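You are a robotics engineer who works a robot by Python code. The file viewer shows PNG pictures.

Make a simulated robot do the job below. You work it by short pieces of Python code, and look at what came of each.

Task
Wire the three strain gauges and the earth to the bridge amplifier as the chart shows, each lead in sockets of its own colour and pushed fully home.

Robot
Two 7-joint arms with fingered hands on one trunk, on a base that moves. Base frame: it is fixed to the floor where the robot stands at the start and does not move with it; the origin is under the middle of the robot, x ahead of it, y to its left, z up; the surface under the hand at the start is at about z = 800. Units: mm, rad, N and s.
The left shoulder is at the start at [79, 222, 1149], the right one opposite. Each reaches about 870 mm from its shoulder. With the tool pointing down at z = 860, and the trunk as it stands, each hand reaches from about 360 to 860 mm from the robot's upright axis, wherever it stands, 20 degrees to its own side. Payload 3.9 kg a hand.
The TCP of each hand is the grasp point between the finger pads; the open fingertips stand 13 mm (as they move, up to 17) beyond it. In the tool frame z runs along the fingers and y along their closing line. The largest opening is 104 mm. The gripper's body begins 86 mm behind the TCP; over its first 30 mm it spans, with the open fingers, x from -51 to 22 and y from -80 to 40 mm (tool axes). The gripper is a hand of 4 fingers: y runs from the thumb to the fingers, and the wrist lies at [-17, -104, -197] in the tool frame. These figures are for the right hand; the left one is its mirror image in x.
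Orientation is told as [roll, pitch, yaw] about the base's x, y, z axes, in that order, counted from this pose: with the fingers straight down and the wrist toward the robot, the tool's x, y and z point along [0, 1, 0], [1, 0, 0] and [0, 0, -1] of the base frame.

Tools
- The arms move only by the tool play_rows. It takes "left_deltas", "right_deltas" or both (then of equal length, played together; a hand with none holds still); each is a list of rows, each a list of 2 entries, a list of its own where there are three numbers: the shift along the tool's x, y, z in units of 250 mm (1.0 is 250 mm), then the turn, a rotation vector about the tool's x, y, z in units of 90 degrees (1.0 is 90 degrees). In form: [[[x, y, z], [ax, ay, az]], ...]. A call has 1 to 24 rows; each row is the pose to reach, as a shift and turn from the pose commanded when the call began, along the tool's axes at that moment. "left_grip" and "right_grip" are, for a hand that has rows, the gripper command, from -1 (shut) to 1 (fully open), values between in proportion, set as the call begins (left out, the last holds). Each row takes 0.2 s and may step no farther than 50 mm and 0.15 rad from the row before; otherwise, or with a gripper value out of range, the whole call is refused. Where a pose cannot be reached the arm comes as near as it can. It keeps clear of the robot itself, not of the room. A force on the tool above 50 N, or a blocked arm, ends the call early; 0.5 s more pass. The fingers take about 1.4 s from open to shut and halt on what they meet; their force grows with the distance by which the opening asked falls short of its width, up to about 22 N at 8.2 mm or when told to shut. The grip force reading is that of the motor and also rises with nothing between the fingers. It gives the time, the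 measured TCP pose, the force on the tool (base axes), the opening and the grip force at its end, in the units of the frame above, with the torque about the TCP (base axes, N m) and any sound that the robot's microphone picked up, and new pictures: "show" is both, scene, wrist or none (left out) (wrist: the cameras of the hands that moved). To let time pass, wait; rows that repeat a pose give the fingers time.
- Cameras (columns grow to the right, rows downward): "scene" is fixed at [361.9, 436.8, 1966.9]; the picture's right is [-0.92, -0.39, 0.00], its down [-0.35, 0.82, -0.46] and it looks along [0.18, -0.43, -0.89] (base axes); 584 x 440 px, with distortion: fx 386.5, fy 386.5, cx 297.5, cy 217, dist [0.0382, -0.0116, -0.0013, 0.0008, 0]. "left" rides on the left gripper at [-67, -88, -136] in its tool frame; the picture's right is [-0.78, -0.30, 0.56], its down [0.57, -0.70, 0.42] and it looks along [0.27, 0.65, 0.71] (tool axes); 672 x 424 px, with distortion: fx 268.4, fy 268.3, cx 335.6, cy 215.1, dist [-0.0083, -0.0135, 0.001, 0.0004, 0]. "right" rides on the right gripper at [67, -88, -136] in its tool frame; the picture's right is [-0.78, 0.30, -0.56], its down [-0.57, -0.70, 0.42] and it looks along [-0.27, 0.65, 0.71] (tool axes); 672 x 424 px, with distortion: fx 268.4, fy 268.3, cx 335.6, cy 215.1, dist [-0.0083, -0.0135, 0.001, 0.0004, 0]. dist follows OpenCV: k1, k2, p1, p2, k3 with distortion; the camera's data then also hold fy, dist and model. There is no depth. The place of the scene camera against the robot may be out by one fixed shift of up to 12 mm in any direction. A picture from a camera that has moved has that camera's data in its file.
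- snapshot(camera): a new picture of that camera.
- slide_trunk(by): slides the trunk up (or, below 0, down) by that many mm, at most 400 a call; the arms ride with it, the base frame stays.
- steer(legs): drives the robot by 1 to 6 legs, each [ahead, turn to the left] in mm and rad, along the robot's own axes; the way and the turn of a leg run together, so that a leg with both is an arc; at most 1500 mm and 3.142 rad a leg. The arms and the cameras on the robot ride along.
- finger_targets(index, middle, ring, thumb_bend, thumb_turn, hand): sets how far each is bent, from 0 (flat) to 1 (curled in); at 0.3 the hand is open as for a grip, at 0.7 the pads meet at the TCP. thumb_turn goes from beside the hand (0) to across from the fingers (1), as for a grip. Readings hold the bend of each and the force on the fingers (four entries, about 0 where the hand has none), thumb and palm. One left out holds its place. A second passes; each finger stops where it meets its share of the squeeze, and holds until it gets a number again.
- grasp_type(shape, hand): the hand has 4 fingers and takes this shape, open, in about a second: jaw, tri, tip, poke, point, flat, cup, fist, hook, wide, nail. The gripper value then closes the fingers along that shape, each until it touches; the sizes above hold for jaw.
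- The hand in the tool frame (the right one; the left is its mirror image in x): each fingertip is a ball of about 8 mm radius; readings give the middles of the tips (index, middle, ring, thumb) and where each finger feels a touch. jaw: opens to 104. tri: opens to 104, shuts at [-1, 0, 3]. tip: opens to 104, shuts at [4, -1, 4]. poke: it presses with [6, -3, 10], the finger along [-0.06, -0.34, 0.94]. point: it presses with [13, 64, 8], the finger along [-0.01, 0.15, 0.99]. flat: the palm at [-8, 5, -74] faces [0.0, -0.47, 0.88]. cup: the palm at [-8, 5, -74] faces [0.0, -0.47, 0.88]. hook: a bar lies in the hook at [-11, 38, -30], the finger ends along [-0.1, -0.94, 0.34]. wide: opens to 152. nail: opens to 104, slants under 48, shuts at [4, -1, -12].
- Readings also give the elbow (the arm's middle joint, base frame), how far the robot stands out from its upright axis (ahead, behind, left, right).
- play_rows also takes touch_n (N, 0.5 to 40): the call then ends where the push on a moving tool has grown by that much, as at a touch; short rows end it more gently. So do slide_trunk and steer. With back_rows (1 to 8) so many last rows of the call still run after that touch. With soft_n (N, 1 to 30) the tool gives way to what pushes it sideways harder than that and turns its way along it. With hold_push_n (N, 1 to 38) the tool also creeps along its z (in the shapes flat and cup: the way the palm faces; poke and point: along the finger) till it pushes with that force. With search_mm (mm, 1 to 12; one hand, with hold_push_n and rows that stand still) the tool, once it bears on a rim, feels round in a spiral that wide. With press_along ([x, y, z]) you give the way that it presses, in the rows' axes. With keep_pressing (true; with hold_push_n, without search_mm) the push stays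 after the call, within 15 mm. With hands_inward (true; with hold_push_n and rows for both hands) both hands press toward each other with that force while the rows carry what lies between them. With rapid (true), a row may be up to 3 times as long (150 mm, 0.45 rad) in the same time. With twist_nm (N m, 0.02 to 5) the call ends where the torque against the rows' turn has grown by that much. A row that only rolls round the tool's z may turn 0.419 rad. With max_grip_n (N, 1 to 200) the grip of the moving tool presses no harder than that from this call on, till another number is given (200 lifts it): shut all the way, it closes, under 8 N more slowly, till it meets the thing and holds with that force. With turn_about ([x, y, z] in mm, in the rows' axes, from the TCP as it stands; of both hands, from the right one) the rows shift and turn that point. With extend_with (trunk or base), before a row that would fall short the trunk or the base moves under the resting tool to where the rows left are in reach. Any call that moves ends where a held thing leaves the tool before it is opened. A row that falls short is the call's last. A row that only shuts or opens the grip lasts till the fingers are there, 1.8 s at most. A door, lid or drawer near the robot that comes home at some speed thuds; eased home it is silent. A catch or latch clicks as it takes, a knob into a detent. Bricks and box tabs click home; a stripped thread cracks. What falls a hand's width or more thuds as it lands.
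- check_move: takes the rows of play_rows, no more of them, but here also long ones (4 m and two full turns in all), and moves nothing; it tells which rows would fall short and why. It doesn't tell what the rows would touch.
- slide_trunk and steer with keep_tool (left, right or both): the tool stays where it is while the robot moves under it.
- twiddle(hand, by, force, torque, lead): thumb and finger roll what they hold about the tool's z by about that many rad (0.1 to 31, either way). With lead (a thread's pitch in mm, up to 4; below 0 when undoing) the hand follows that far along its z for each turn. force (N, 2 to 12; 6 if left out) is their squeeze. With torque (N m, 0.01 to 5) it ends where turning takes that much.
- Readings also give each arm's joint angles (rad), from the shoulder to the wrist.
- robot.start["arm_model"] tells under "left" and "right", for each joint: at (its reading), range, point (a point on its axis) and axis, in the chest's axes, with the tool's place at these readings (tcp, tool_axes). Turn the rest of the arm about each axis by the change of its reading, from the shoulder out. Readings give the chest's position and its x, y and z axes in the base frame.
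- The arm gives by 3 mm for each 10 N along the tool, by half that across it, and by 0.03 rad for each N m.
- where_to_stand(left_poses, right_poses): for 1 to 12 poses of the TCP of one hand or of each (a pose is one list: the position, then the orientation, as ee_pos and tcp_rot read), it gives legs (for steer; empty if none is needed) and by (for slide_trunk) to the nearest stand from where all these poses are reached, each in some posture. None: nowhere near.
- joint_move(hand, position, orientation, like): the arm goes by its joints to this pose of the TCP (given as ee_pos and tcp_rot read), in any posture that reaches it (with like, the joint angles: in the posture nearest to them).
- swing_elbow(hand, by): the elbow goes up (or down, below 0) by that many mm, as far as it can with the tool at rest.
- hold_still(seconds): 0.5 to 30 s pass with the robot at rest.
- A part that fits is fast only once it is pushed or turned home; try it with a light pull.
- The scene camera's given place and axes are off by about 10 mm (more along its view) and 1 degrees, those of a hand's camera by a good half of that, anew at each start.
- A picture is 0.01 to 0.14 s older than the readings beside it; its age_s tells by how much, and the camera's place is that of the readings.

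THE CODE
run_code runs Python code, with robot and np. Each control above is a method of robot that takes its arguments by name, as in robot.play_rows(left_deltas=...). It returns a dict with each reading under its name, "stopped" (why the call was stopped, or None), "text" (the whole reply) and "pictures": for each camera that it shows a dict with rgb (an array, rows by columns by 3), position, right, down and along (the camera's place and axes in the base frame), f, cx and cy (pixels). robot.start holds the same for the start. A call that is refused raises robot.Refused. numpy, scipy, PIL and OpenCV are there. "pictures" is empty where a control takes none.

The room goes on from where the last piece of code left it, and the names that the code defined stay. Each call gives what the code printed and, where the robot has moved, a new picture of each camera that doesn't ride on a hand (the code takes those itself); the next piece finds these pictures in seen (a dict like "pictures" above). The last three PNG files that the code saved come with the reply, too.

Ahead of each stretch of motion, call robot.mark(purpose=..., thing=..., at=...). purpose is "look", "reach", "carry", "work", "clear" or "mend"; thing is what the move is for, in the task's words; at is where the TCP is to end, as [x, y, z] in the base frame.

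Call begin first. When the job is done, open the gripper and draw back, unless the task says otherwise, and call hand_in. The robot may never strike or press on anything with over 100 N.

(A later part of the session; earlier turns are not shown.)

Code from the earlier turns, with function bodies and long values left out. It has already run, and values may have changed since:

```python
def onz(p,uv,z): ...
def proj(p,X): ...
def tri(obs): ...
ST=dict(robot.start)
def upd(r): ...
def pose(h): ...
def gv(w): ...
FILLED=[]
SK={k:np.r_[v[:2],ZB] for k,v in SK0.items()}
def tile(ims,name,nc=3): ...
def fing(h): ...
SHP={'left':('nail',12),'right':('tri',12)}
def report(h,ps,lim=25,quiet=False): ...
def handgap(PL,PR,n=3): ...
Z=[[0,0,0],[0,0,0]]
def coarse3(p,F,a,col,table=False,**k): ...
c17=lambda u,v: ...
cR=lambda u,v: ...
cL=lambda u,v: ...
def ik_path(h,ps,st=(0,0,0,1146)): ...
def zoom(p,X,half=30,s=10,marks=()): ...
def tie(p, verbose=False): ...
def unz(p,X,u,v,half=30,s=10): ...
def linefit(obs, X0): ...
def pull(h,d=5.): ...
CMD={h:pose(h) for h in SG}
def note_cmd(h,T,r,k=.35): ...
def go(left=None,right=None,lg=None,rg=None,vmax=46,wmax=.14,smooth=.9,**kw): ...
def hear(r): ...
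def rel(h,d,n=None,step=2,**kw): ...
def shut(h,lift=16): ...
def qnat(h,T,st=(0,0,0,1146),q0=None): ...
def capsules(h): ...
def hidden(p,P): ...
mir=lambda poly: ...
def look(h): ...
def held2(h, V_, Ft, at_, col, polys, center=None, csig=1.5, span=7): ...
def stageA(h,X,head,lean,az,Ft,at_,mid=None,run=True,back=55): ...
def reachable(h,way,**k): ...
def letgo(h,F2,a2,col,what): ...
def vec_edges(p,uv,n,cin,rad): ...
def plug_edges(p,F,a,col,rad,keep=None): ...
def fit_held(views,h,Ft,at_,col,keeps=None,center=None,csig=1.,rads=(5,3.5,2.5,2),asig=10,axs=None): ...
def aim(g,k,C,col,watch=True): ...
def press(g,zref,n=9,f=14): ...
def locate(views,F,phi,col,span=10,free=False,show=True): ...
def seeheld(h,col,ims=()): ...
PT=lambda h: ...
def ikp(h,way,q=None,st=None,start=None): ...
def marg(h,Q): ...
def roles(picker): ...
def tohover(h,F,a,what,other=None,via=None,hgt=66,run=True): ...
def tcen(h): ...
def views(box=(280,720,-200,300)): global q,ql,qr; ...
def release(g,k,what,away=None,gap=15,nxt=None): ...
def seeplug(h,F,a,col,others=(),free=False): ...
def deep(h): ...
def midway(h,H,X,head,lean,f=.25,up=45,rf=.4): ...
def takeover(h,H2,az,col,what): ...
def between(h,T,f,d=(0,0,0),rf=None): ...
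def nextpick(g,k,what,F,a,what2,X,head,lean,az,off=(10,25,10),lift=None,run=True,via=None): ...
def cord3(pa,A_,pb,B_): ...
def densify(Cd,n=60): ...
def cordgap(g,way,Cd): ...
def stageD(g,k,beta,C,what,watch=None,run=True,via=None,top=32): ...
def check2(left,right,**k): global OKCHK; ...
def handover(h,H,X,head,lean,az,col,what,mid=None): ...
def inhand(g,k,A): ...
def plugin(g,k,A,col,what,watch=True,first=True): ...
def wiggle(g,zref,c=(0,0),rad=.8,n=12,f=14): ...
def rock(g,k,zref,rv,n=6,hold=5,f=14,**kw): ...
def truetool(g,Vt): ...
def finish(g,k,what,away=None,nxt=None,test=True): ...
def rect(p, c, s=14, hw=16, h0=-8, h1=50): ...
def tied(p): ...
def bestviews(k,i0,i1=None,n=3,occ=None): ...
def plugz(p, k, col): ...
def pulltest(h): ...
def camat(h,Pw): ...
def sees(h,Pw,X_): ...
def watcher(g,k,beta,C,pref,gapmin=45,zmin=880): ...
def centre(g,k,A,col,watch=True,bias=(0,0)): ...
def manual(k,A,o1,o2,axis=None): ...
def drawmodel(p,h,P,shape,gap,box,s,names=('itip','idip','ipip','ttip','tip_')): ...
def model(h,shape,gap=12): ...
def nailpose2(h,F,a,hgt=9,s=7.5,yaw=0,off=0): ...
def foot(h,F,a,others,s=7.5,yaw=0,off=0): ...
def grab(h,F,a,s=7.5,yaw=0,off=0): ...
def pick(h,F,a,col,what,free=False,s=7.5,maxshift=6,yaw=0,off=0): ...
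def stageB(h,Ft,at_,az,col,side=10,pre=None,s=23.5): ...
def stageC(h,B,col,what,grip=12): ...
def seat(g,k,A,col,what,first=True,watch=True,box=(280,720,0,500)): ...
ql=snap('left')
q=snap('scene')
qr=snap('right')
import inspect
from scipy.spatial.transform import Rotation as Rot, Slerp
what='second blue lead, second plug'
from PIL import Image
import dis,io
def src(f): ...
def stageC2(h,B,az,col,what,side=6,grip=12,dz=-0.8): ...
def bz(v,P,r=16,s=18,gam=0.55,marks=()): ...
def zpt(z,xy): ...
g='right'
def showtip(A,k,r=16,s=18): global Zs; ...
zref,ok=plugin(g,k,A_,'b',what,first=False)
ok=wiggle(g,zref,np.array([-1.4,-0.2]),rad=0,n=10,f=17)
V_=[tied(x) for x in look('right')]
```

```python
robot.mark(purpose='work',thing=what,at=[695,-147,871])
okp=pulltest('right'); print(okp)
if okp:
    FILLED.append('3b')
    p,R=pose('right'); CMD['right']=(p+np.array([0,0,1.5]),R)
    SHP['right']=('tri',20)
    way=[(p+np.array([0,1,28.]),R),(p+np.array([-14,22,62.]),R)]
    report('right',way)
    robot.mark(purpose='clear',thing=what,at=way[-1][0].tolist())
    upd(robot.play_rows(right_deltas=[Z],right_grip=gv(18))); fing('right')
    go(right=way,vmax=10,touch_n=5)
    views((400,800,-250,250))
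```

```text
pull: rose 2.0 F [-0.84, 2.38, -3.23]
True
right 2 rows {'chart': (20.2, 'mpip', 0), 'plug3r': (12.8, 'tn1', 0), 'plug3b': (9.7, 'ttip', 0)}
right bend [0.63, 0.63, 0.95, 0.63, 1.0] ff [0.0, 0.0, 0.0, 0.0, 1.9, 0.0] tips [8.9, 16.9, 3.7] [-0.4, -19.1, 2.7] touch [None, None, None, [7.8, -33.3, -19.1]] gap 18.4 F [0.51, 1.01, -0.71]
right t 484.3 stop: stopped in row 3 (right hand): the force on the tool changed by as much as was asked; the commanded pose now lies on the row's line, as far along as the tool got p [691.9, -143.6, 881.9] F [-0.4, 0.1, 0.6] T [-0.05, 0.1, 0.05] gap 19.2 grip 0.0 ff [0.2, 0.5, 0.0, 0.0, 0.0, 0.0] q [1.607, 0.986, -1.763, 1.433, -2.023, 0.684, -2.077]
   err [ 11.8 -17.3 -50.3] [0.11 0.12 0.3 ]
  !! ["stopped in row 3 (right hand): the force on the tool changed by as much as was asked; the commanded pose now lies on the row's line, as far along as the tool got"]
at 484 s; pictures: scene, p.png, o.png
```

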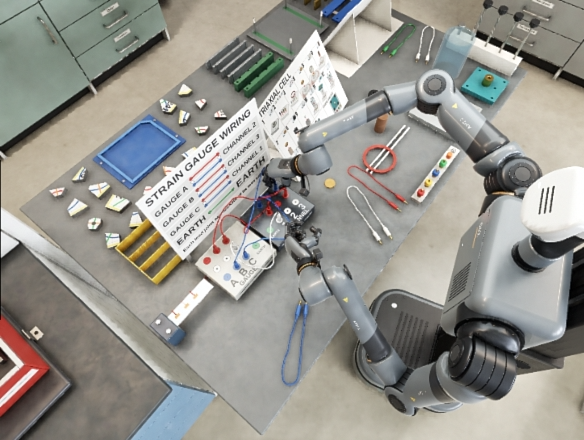

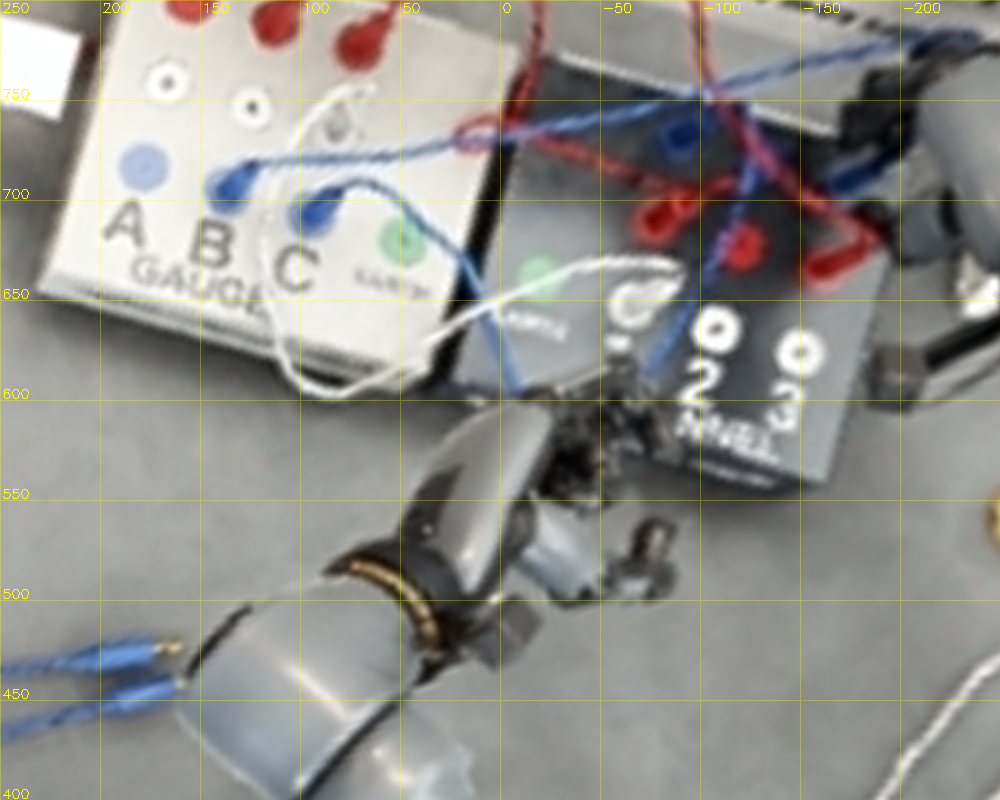

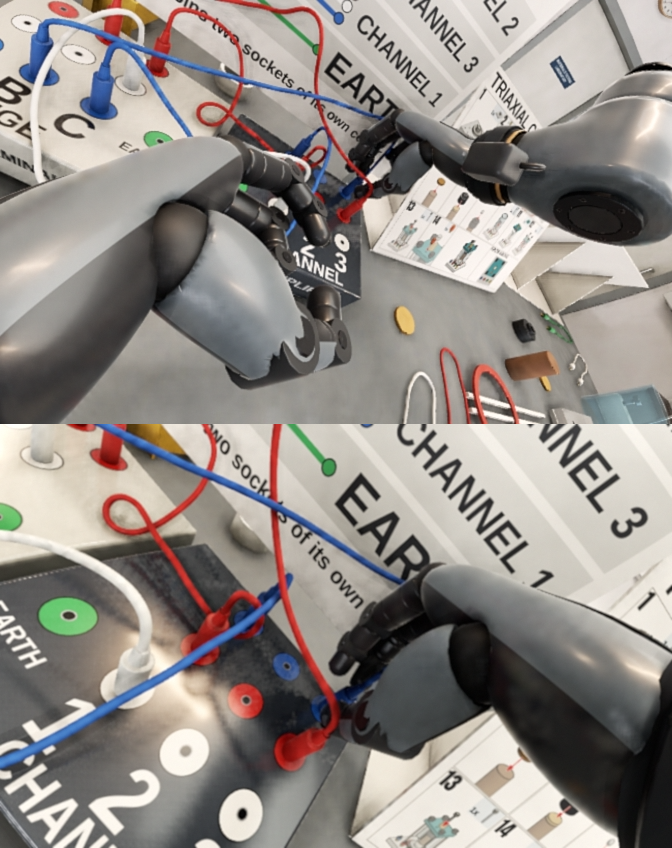

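```python
def big(p,box,s,gam=0.7):
    a=np.array(Image.fromarray(p['rgb']).crop(box).resize(((box[2]-box[0])*s,(box[3]-box[1])*s),Image.BICUBIC))
    return (255*(a/255.)**gam).astype(np.uint8)
tile([big(ql,(310,90,450,230),6),big(qr,(290,130,470,330),4),big(q,(235,145,315,225),10)],'o.png',2)
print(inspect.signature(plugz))
```

```text
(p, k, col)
at 484 s; pictures: o.png
```

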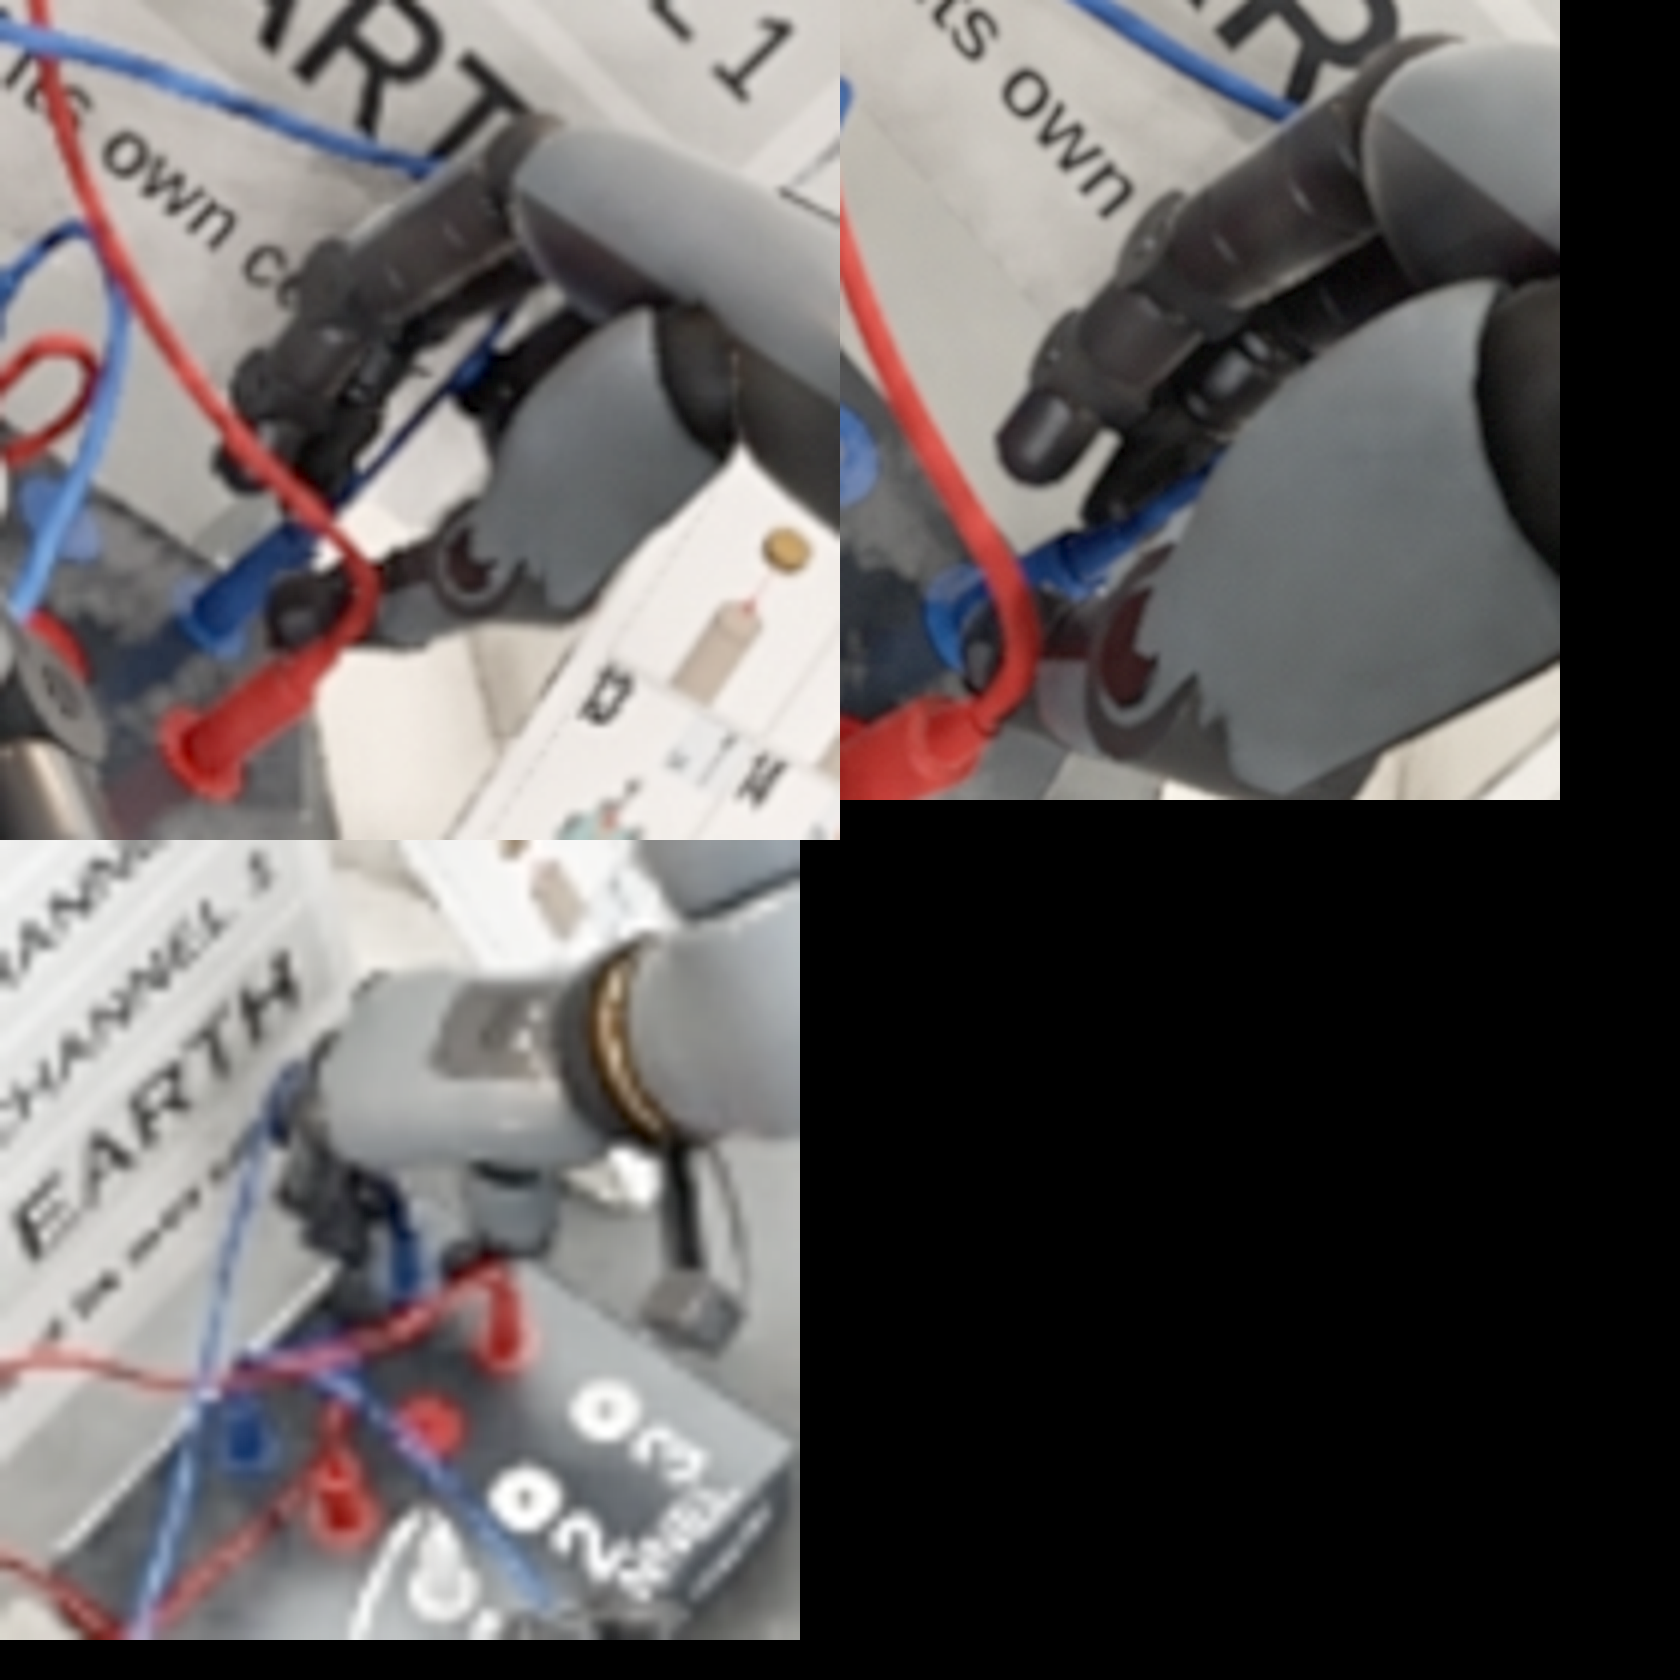

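```python
p,R=pose('right')
for w in (20,35,48,62):
    SHP['right']=('tri',w); print(w,end=' '); report('right',[(p,R)])
SHP['right']=('tri',20)
Xm,N=model('right','tri',20)
for x,n in zip(Xm,N):
    if n[0] in 'mr' and not n.endswith('_'): print(n,x.round(0))
print(ST['right_bend'])
```

```text
20 right 1 rows {'boxes': (21.1, 'tn1', 0), 'chart': (21.0, 'mpip', 0), 'plug3r': (5.8, 'tip_', 0), 'plug3b': (-0.8, 'mtip', 0)}
35 right 1 rows {'boxes': (20.1, 'tn1', 0), 'chart': (14.2, 'mpip', 0), 'plug3r': (-0.1, 'ttip', 0), 'plug3b': (6.6, 'mtip', 0)}
48 right 1 rows {'boxes': (19.2, 'tn1', 0), 'chart': (8.3, 'mpip', 0), 'plug3r': (-5.8, 'ttip', 0), 'plug3b': (13.1, 'mtip', 0)}
62 right 1 rows {'boxes': (18.3, 'tn1', 0), 'chart': (2.0, 'mpip', 0), 'plug3r': (-8.7, 'ttip', 0), 'plug3b': (20.1, 'mtip', 0)}
mtip [-11.  16.   4.   8.]
mdip [-11.  27. -12.  10.]
mpip [-11.  36. -34.  10.]
mn [-11.  15.  10.   2.]
mmcp [-11.  28. -69.  13.]
rmcp [-36.  26. -67.  13.]
rpip [-33.  26. -39.  10.]
rdip [-31.   2. -37.   9.]
[0.63, 0.63, 0.95, 0.63, 1.0]
at 484 s; pictures: none, as the robot has not moved
```

```python
robot.mark(purpose='mend',thing='second blue lead, free its cord from the fingers',at=[684,-130,915])
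upd(robot.finger_targets(index=0.55,middle=0.53,ring=1.0,hand='right')); fing('right'); print(ST['right_fingertips'],ST['right_contact_force'])
p,R=pose('right'); CMD['right']=(p,R)
go(right=[(p+np.array([-1,5,12.]),R),(p+np.array([-6,12,32.]),R)],vmax=4,touch_n=3.5)
fing('right')
views((400,800,-250,250))
tile([big(ql,(310,70,470,230),5),big(qr,(290,110,490,330),4),big(q,(235,145,315,225),10)],'o.png',2)
```

```text
right bend [0.55, 0.55, 1.0, 0.63, 1.0] ff [0.0, 0.1, 0.0, 0.1, 0.4, 0.0] tips [9.1, 27.7, 3.7] [1.3, -18.9, 3.0] touch [None, None, None, [5.5, -32.2, -9.0]] gap 30.6 F [-1.37, 0.81, -1.26]
[[9.1, 27.7, 3.7], [-10.9, 27.3, 4.1], [-30.0, -10.1, -61.2], [1.3, -18.9, 3.0]] [-1.5, 1.1, -2.1]
right t 486.6 stop: stopped in row 3 (right hand): the force on the tool changed by as much as was asked; the commanded pose now lies on the row's line, as far along as the tool got p [692.2, -145.2, 881.6] F [-2.1, 1.1, -1.9] T [-0.03, 0.14, 0.03] gap 31.1 grip 0.1 ff [0.1, 0.1, 0.1, 0.0, 0.0, 0.0] q [1.606, 0.984, -1.761, 1.429, -2.023, 0.684, -2.077]
   err [  7.4 -12.3 -31.3] [ 0.06 -0.05  0.01]
  !! ["stopped in row 3 (right hand): the force on the tool changed by as much as was asked; the commanded pose now lies on the row's line, as far along as the tool got"]
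right bend [0.55, 0.54, 1.0, 0.63, 1.0] ff [0.1, 0.1, 0.1, 0.0, 0.0, 0.0] tips [9.1, 27.7, 3.7] [-0.2, -18.2, 3.1] touch [None, None, None, [5.5, -32.2, -9.0]] gap 31.1 F [-1.37, 0.81, -1.26]
at 487 s; pictures: scene, p.png, o.png
```

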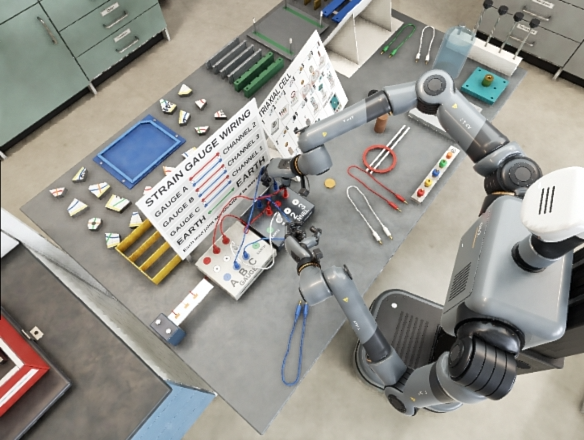

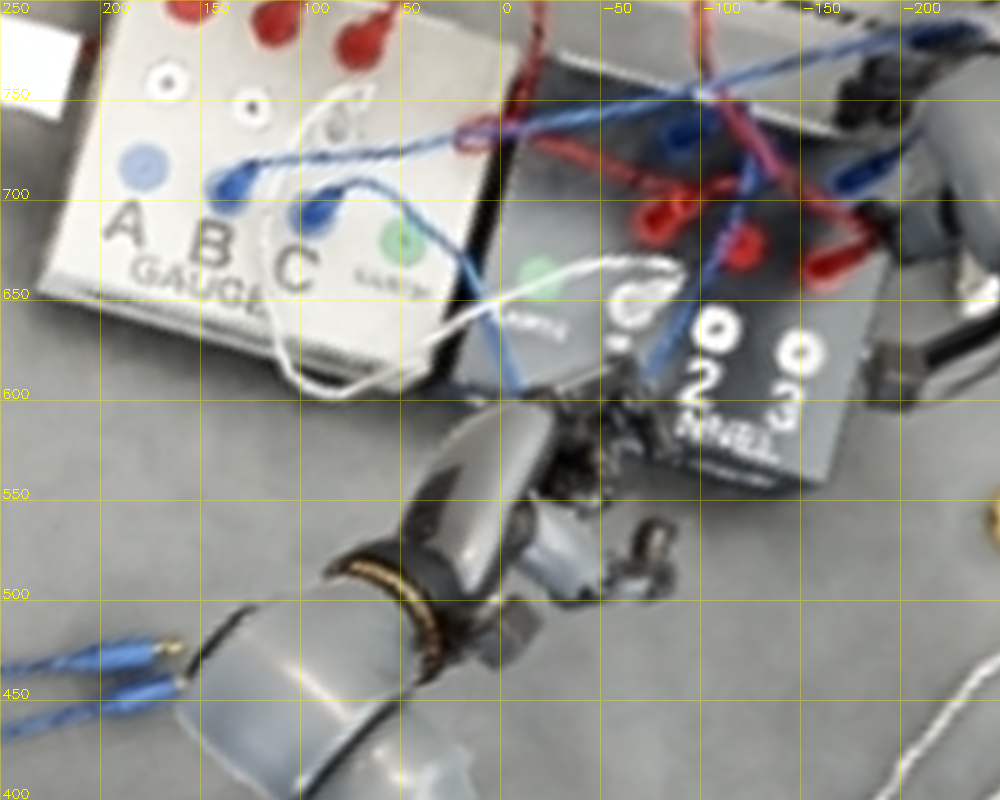

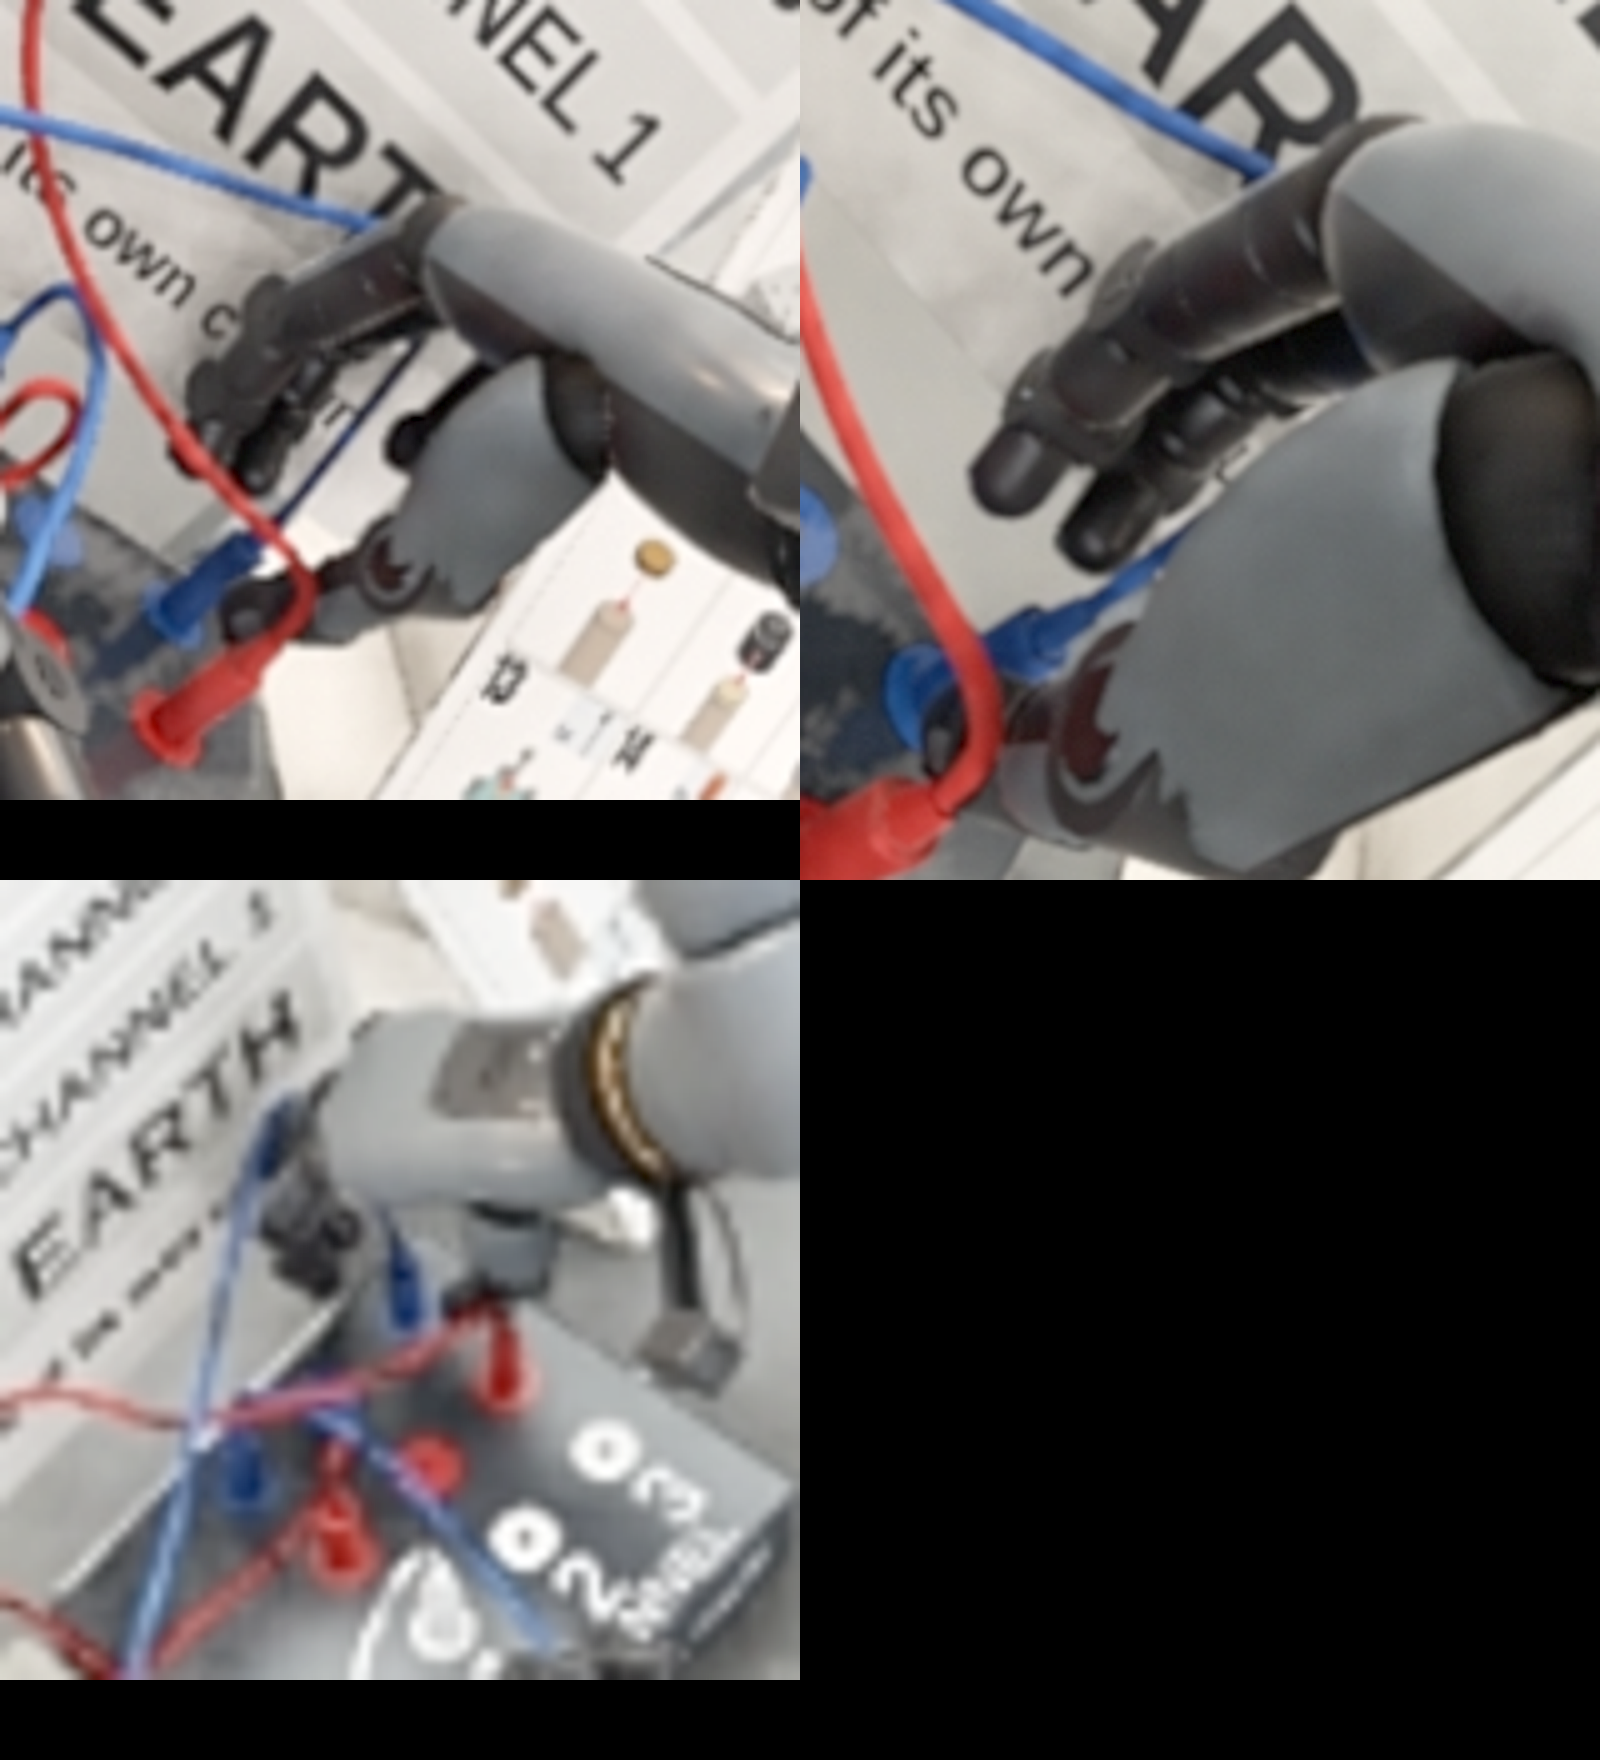

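```python
def ray(p,uv):
    import cv2
    K=np.array([[p['f'],0,p['cx']],[0,p.get('fy',p['f']),p['cy']],[0,0,1]])
    x=cv2.undistortPoints(np.array([[uv]],float),K,np.array(p['dist'],float))[0,0]
    d=np.array(p['right'])*x[0]+np.array(p['down'])*x[1]+np.array(p['along']); return np.array(p['position'],float),d/np.linalg.norm(d)
tl,tr=tied(ql),tied(qr)
L=lambda x,y:(310+x/5-.5,70+y/5-.5); Rr_=lambda x,y:(290+(x-800)/4-.5,110+y/4-.5); S=lambda x,y:(235+x/10-.5,145+(y-880)/10-.5)
pr,Rr=pose('right')
def plane(p,a,b):
    o,d1=ray(p,a); o,d2=ray(p,b); n=np.cross(d1,d2); n/=np.linalg.norm(n); return n,n@o
def line2(P1,P2):
    d=np.cross(P1[0],P2[0]); s=np.linalg.norm(d); d/=s
    x=np.linalg.solve(np.array([P1[0],P2[0],d]),np.array([P1[1],P2[1],d@pr])); return x,d,s
x1,d1,s=line2(plane(tl,L(285,515),L(410,350)),plane(q,S(400,1250),S(383,1208))); print('in',(x1-pr)@Rr,d1@Rr,s)
x1,d1,s=line2(plane(tl,L(285,515),L(410,350)),plane(tr,Rr_(1100,598),Rr_(1190,535))); print('in',(x1-pr)@Rr,d1@Rr,s)
top=SK['3b']+[0,0,42]; print('plug top',(top-pr)@Rr)
Ce=cord3(tl,[L(370,222),L(300,200),L(200,170),L(100,137)],tr,[Rr_(1330,205),Rr_(1265,172),Rr_(1150,115),Rr_(1050,60),Rr_(940,-3),Rr_(800,-70)]); print(Ce,((Ce[:,:3]-pr)@Rr).round(0))
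Ce=cord3(tl,[L(370,222),L(300,200),L(200,170),L(100,137)],q,[S(293,1100),S(265,1135),S(240,1200),S(220,1300),S(200,1430),S(170,1540),S(135,1670)]); print(Ce,((Ce[:,:3]-pr)@Rr).round(0))
```

```text
in [-10.18   7.63  -3.4 ] [-0.33 -0.02  0.94] 0.1419199857147653
in [-3.81 -1.3   0.59] [-0.33  0.66 -0.68] 0.21901043324739872
plug top [-7.59  3.93 -3.69]
Traceback (most recent call last):
  File "code245", line 17, in <module>
    Ce=cord3(tl,[L(370,222),L(300,200),L(200,170),L(100,137)],tr,[Rr_(1330,205),Rr_(1265,172),Rr_(1150,115),Rr_(1050,60),Rr_(940,-3),Rr_(800,-70)]); print(Ce,((Ce[:,:3]-pr)@Rr).round(0))
  File "code107", line 5, in cord3
    res=[tri([(pa,np.array(uv,float)),(pb,b)]) for b in Bd[::2]];e=[sum(r[1]) for r in res];i=int(np.argmin(e));out.append(np.r_[res[i][0],e[i]])
         ~~~^^^^^^^^^^^^^^^^^^^^^^^^^^^^^^^^^^
  File "code3", line 27, in tri
    d=ray(p,uv);M=np.eye(3)-np.outer(d,d);A+=M;b+=M@p['position']
                  ~~~~~~~~~^~~~~~~~~~~~~~
ValueError: operands could not be broadcast together with shapes (3,3) (6,6)
at 487 s; pictures: none, as the robot has not moved
```

```python
import types,cv2
def ray(p,uv):
    K=np.array([[p['f'],0,p['cx']],[0,p.get('fy',p['f']),p['cy']],[0,0,1]])
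    x=cv2.undistortPoints(np.array([[uv]],float),K,np.array(p['dist'],float))[0,0]
    d=np.array(p['right'])*x[0]+np.array(p['down'])*x[1]+np.array(p['along']); return d/np.linalg.norm(d)
def gl(code):
    s=set(i.argval for i in dis.get_instructions(code) if i.opname=='LOAD_GLOBAL')
    for c in code.co_consts:
        if isinstance(c,types.CodeType): s|=gl(c)
    return s
USED={}
for n,f in list(globals().items()):
    if isinstance(f,types.FunctionType) and f.__code__.co_filename.startswith('code'):
        for x in gl(f.__code__): USED.setdefault(x,[]).append(n)
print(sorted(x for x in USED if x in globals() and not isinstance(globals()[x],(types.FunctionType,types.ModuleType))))
for n in ('ray','L','S','plane','line2','big','bz','src','gl','zpt','via','sl','r','k','g','T','A','B','C','H','X','W','m','P','d','e','p','R','im'): print(n,USED.get(n))
def plane(p,a,b):
    n=np.cross(ray(p,a),ray(p,b)); n/=np.linalg.norm(n); return n,n@np.array(p['position'])
Ce=cord3(tl,[L(370,222),L(300,200),L(200,170),L(100,137)],q,[S(293,1100),S(265,1135),S(240,1200),S(220,1300),S(200,1430),S(170,1540),S(135,1670)]); print(Ce,((Ce[:,:3]-pr)@Rr).round(0))
Ce=cord3(tl,[L(370,222),L(300,200),L(200,170),L(100,137)],tr,[Rr_(1330,205),Rr_(1265,172),Rr_(1150,115),Rr_(1050,60),Rr_(940,-3),Rr_(800,-70)]); print(Ce,((Ce[:,:3]-pr)@Rr).round(0))
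```

```text
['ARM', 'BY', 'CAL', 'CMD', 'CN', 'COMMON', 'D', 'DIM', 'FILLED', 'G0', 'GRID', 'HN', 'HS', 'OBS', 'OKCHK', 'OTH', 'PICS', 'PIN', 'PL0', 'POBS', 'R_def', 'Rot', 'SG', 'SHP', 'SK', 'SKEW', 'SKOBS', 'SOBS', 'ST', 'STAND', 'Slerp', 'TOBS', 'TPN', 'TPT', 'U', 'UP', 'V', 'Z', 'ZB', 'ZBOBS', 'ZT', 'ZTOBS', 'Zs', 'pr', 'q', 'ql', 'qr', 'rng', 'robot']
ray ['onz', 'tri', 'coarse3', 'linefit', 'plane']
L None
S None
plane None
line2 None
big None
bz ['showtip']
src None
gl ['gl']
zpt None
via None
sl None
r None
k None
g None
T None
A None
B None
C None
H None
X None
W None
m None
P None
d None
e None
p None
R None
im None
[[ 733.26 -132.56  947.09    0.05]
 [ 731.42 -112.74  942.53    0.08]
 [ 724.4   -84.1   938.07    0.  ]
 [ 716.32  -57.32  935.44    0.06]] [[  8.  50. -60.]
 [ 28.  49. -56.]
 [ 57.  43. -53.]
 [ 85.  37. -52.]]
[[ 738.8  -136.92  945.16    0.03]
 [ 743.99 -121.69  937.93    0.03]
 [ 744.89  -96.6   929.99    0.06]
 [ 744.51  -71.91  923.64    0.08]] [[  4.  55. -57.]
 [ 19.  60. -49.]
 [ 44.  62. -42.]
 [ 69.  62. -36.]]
at 487 s; pictures: none, as the robot has not moved
```

```python
src(onz); print(); src(coarse3); print(); src(linefit); print(); src(tri)
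def ray(p,uv):
    K=np.array([[p['f'],0,p['cx']],[0,p.get('fy',p['f']),p['cy']],[0,0,1]])
    uv=np.array(uv,float); one=uv.ndim==1
    x=cv2.undistortPointsIter(uv.reshape(-1,1,2),K,np.array(p['dist'],float),None,None,(3,40,1e-9))[:,0]
    d=x[:,:1]*np.array(p['right'])+x[:,1:]*np.array(p['down'])+np.array(p['along']); d/=np.linalg.norm(d,axis=1)[:,None]
    return d[0] if one else d
for pp in (tl,tr,q):
    print(onz(pp,proj(pp,SK['2r']),SK['2r'][2])-SK['2r'])
```

```text
ray p, uv () d np array|self p 'position' () o o, d z, o 2 - d (Ellipsis, 2) / (Ellipsis, None) * +

coarse p, F a, col k () u, E table J onz p, u F 2 () J p 'position' ray p, u () np linalg norm|self E, p 'position' - 1 ('axis',) () None None None * + E2 E2 1 E2 0 - a2, a2 np linalg norm|self a2 () /= a2, E2 mean|self 0 () 6.5 a2 * + a2

obs p u0 u1 p, u0 u1 np cross|self ray p, u0 () ray p, u1 () () J N u0 p u1 np cross N () a, a np linalg norm|self a () /= a, a np sign|self a 2 () * u1 u0 p

np zeros|self (3, 3) () A np zeros|self 3 () b obs p, uv ray p, uv () d np eye|self 3 () np outer|self d, d () - M, A M += A, b M, p 'position' @ += b J np linalg solve|self A, b () X X, obs p uv p, uv np linalg norm|self proj p, X () uv - () J uv p uv p
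[-0. -0.  0.]
[ 0. -0.  0.]
[ 0. -0.  0.]
at 487 s; pictures: none, as the robot has not moved
```

```python
p,R=pose('right'); CMD['right']=(p,R)
SHP['right']=('tri',30)
way=[(p+np.array([3,14,-2.]),R),(p+np.array([6,27,0.]),R),(p+np.array([6,32,16.]),R),(p+np.array([2,36,36.]),R)]
report('right',way)
robot.mark(purpose='mend',thing='second blue lead, free its cord from the fingers',at=way[-1][0].tolist())
go(right=way,vmax=4,touch_n=4.0)
fing('right')
views((400,800,-250,250))
tile([big(ql,(300,50,470,230),5),big(qr,(290,110,490,330),4),big(q,(235,145,315,225),10)],'o.png',2)
```

```text
right 4 rows {'boxes': (18.2, 'tn1', 0), 'chart': (16.3, 'mpip', 0), 'plug1b': (24.1, 'itip', 2), 'plug3r': (4.0, 'tip_', 0), 'plug3b': (10.1, 'mtip', 0)}
right t 487.9 stop: stopped in row 4 (right hand): the force on the tool changed by as much as was asked; the commanded pose now lies on the row's line, as far along as the tool got p [692.1, -141.8, 881.5] F [-1.9, -1.9, -2.9] T [0.02, 0.02, 0.09] gap 31.7 grip 0.0 ff [0.0, 0.0, 0.0, 0.1, 0.1, 0.1] q [1.606, 0.979, -1.759, 1.426, -2.023, 0.688, -2.077]
   err [ -2.1 -32.6 -36.1] [ 0.01 -0.11 -0.  ]
  !! ["stopped in row 4 (right hand): the force on the tool changed by as much as was asked; the commanded pose now lies on the row's line, as far along as the tool got"]
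right bend [0.55, 0.54, 1.0, 0.63, 1.0] ff [0.0, 0.0, 0.0, 0.1, 0.1, 0.1] tips [9.1, 27.7, 3.7] [-0.2, -18.2, 3.1] touch [None, None, None, [5.5, -32.2, -9.0]] gap 31.7 F [-1.37, 0.81, -1.26]
at 488 s; pictures: scene, p.png, o.png
```

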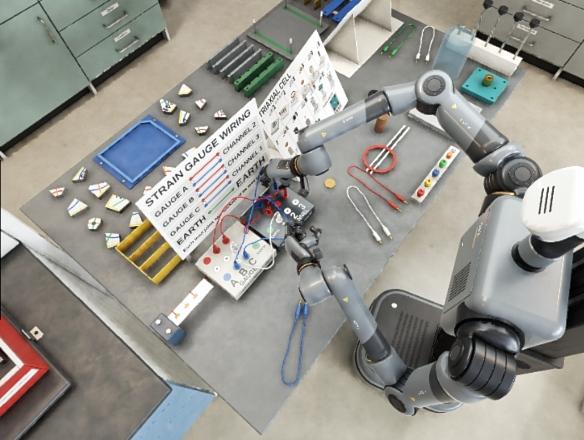

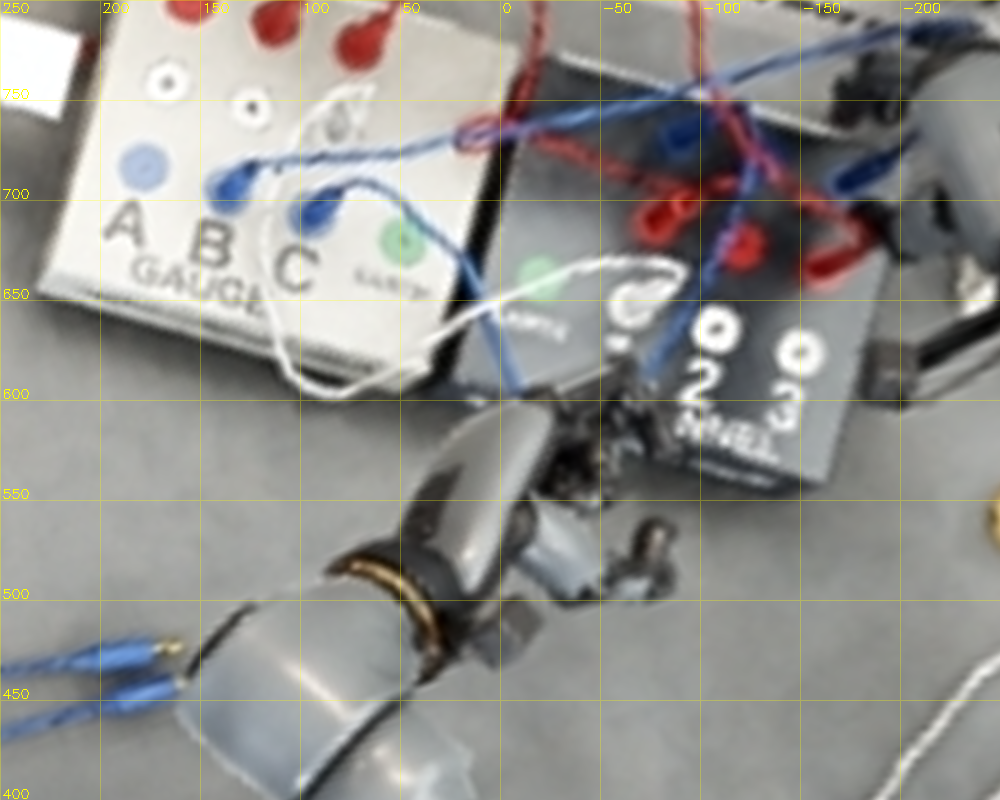

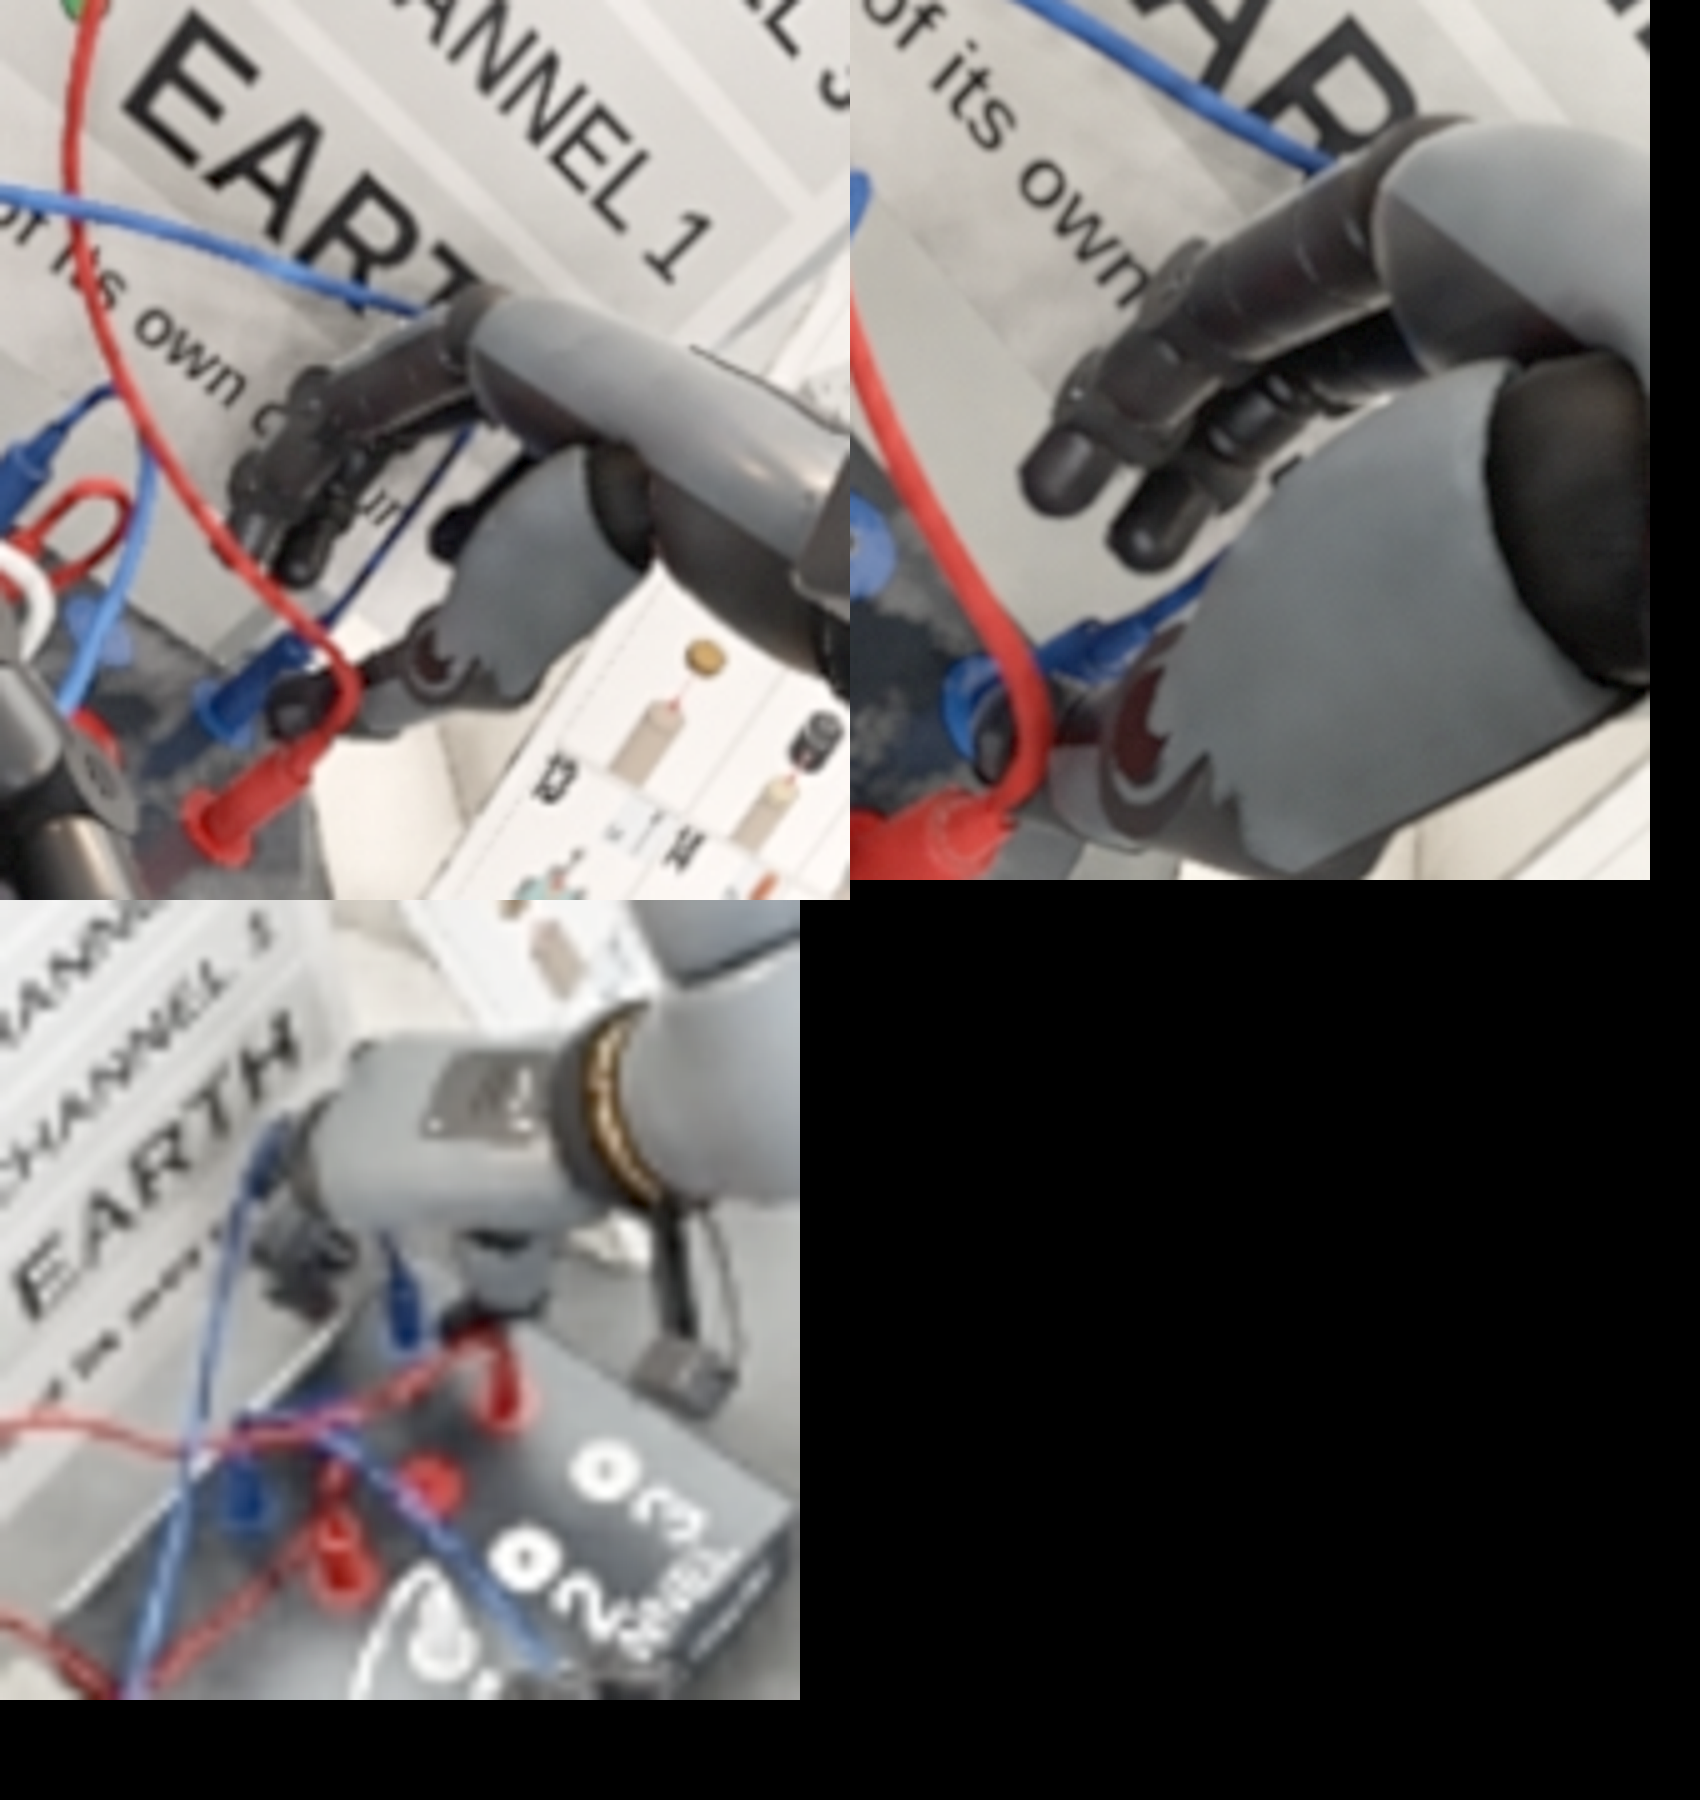

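```python
p,R=pose('right'); CMD['right']=(p,R)
piv=np.array([695,-149,886.])
def tilt(deg,axis,dz=-3):
    Q=Rot.from_rotvec(np.array(axis,float)/np.linalg.norm(axis)*np.deg2rad(deg)).as_matrix()
    return (piv+Q@(p-piv)+np.array([0,0,dz]),Q@R)
for ax in ([-1,0,0],[-1,-0.3,0]):
  for deg in (15,25,35):
    T=tilt(deg,ax); print(ax,deg,'crotch',(T[0]+T[1]@np.array([0,32,-62])).round(0),end=' '); report('right',[T]); print('    ',handgap(pose('left'),T,1),reachable('right',[tilt(deg/2,ax),T]))
print('now',(p+R@np.array([0,32,-62])).round(0))
```

```text
[-1, 0, 0] 15 crotch [ 715. -123.  939.] right 1 rows {'boxes': (15.0, 'tn1', 0), 'chart': (18.6, 'mpip', 0), 'plug3r': (-2.0, 'tip_', 0), 'plug3b': (4.0, 'mtip', 0)}
     [(26.4, 'idip', 'cam')] True
[-1, 0, 0] 25 crotch [ 715. -114.  934.] right 1 rows {'boxes': (14.5, 'tn1', 0), 'chart': (19.9, 'mpip', 0), 'plug3r': (-3.2, 'tip_', 0), 'plug3b': (4.1, 'mtip', 0)}
     [(6.5, 'idip', 'cam')] True
[-1, 0, 0] 35 crotch [ 715. -105.  927.] right 1 rows {'boxes': (14.7, 'tn1', 0), 'chart': (20.8, 'mdip', 0), 'plug3r': (-4.5, 'tip_', 0), 'plug3b': (4.2, 'mtip', 0)}
     [(-6.2, 'idip', 'cam')] True
[-1, -0.3, 0] 15 crotch [ 711. -123.  941.] right 1 rows {'boxes': (13.2, 'tn1', 0), 'chart': (21.2, 'mdip', 0), 'plug3r': (-4.2, 'tip_', 0), 'plug3b': (4.4, 'mtip', 0)}
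     [(19.4, 'idip', 'cam')] True
[-1, -0.3, 0] 25 crotch [ 708. -114.  937.] right 1 rows {'boxes': (11.5, 'tn1', 0), 'chart': (22.6, 'mdip', 0), 'plug3r': (-6.7, 'tip_', 0), 'plug3b': (4.8, 'mtip', 0)}
     [(-4.4, 'idip', 'cam')] True
[-1, -0.3, 0] 35 crotch [ 705. -106.  931.] right 1 rows {'boxes': (10.6, 'tn1', 0), 'chart': (24.0, 'mdip', 0), 'plug3r': (-8.7, 'tip_', 0), 'plug3b': (5.2, 'mtip', 0)}
     [(-10.6, 'idip', 'cam')] True
now [ 715. -138.  947.]
at 488 s; pictures: scene
```

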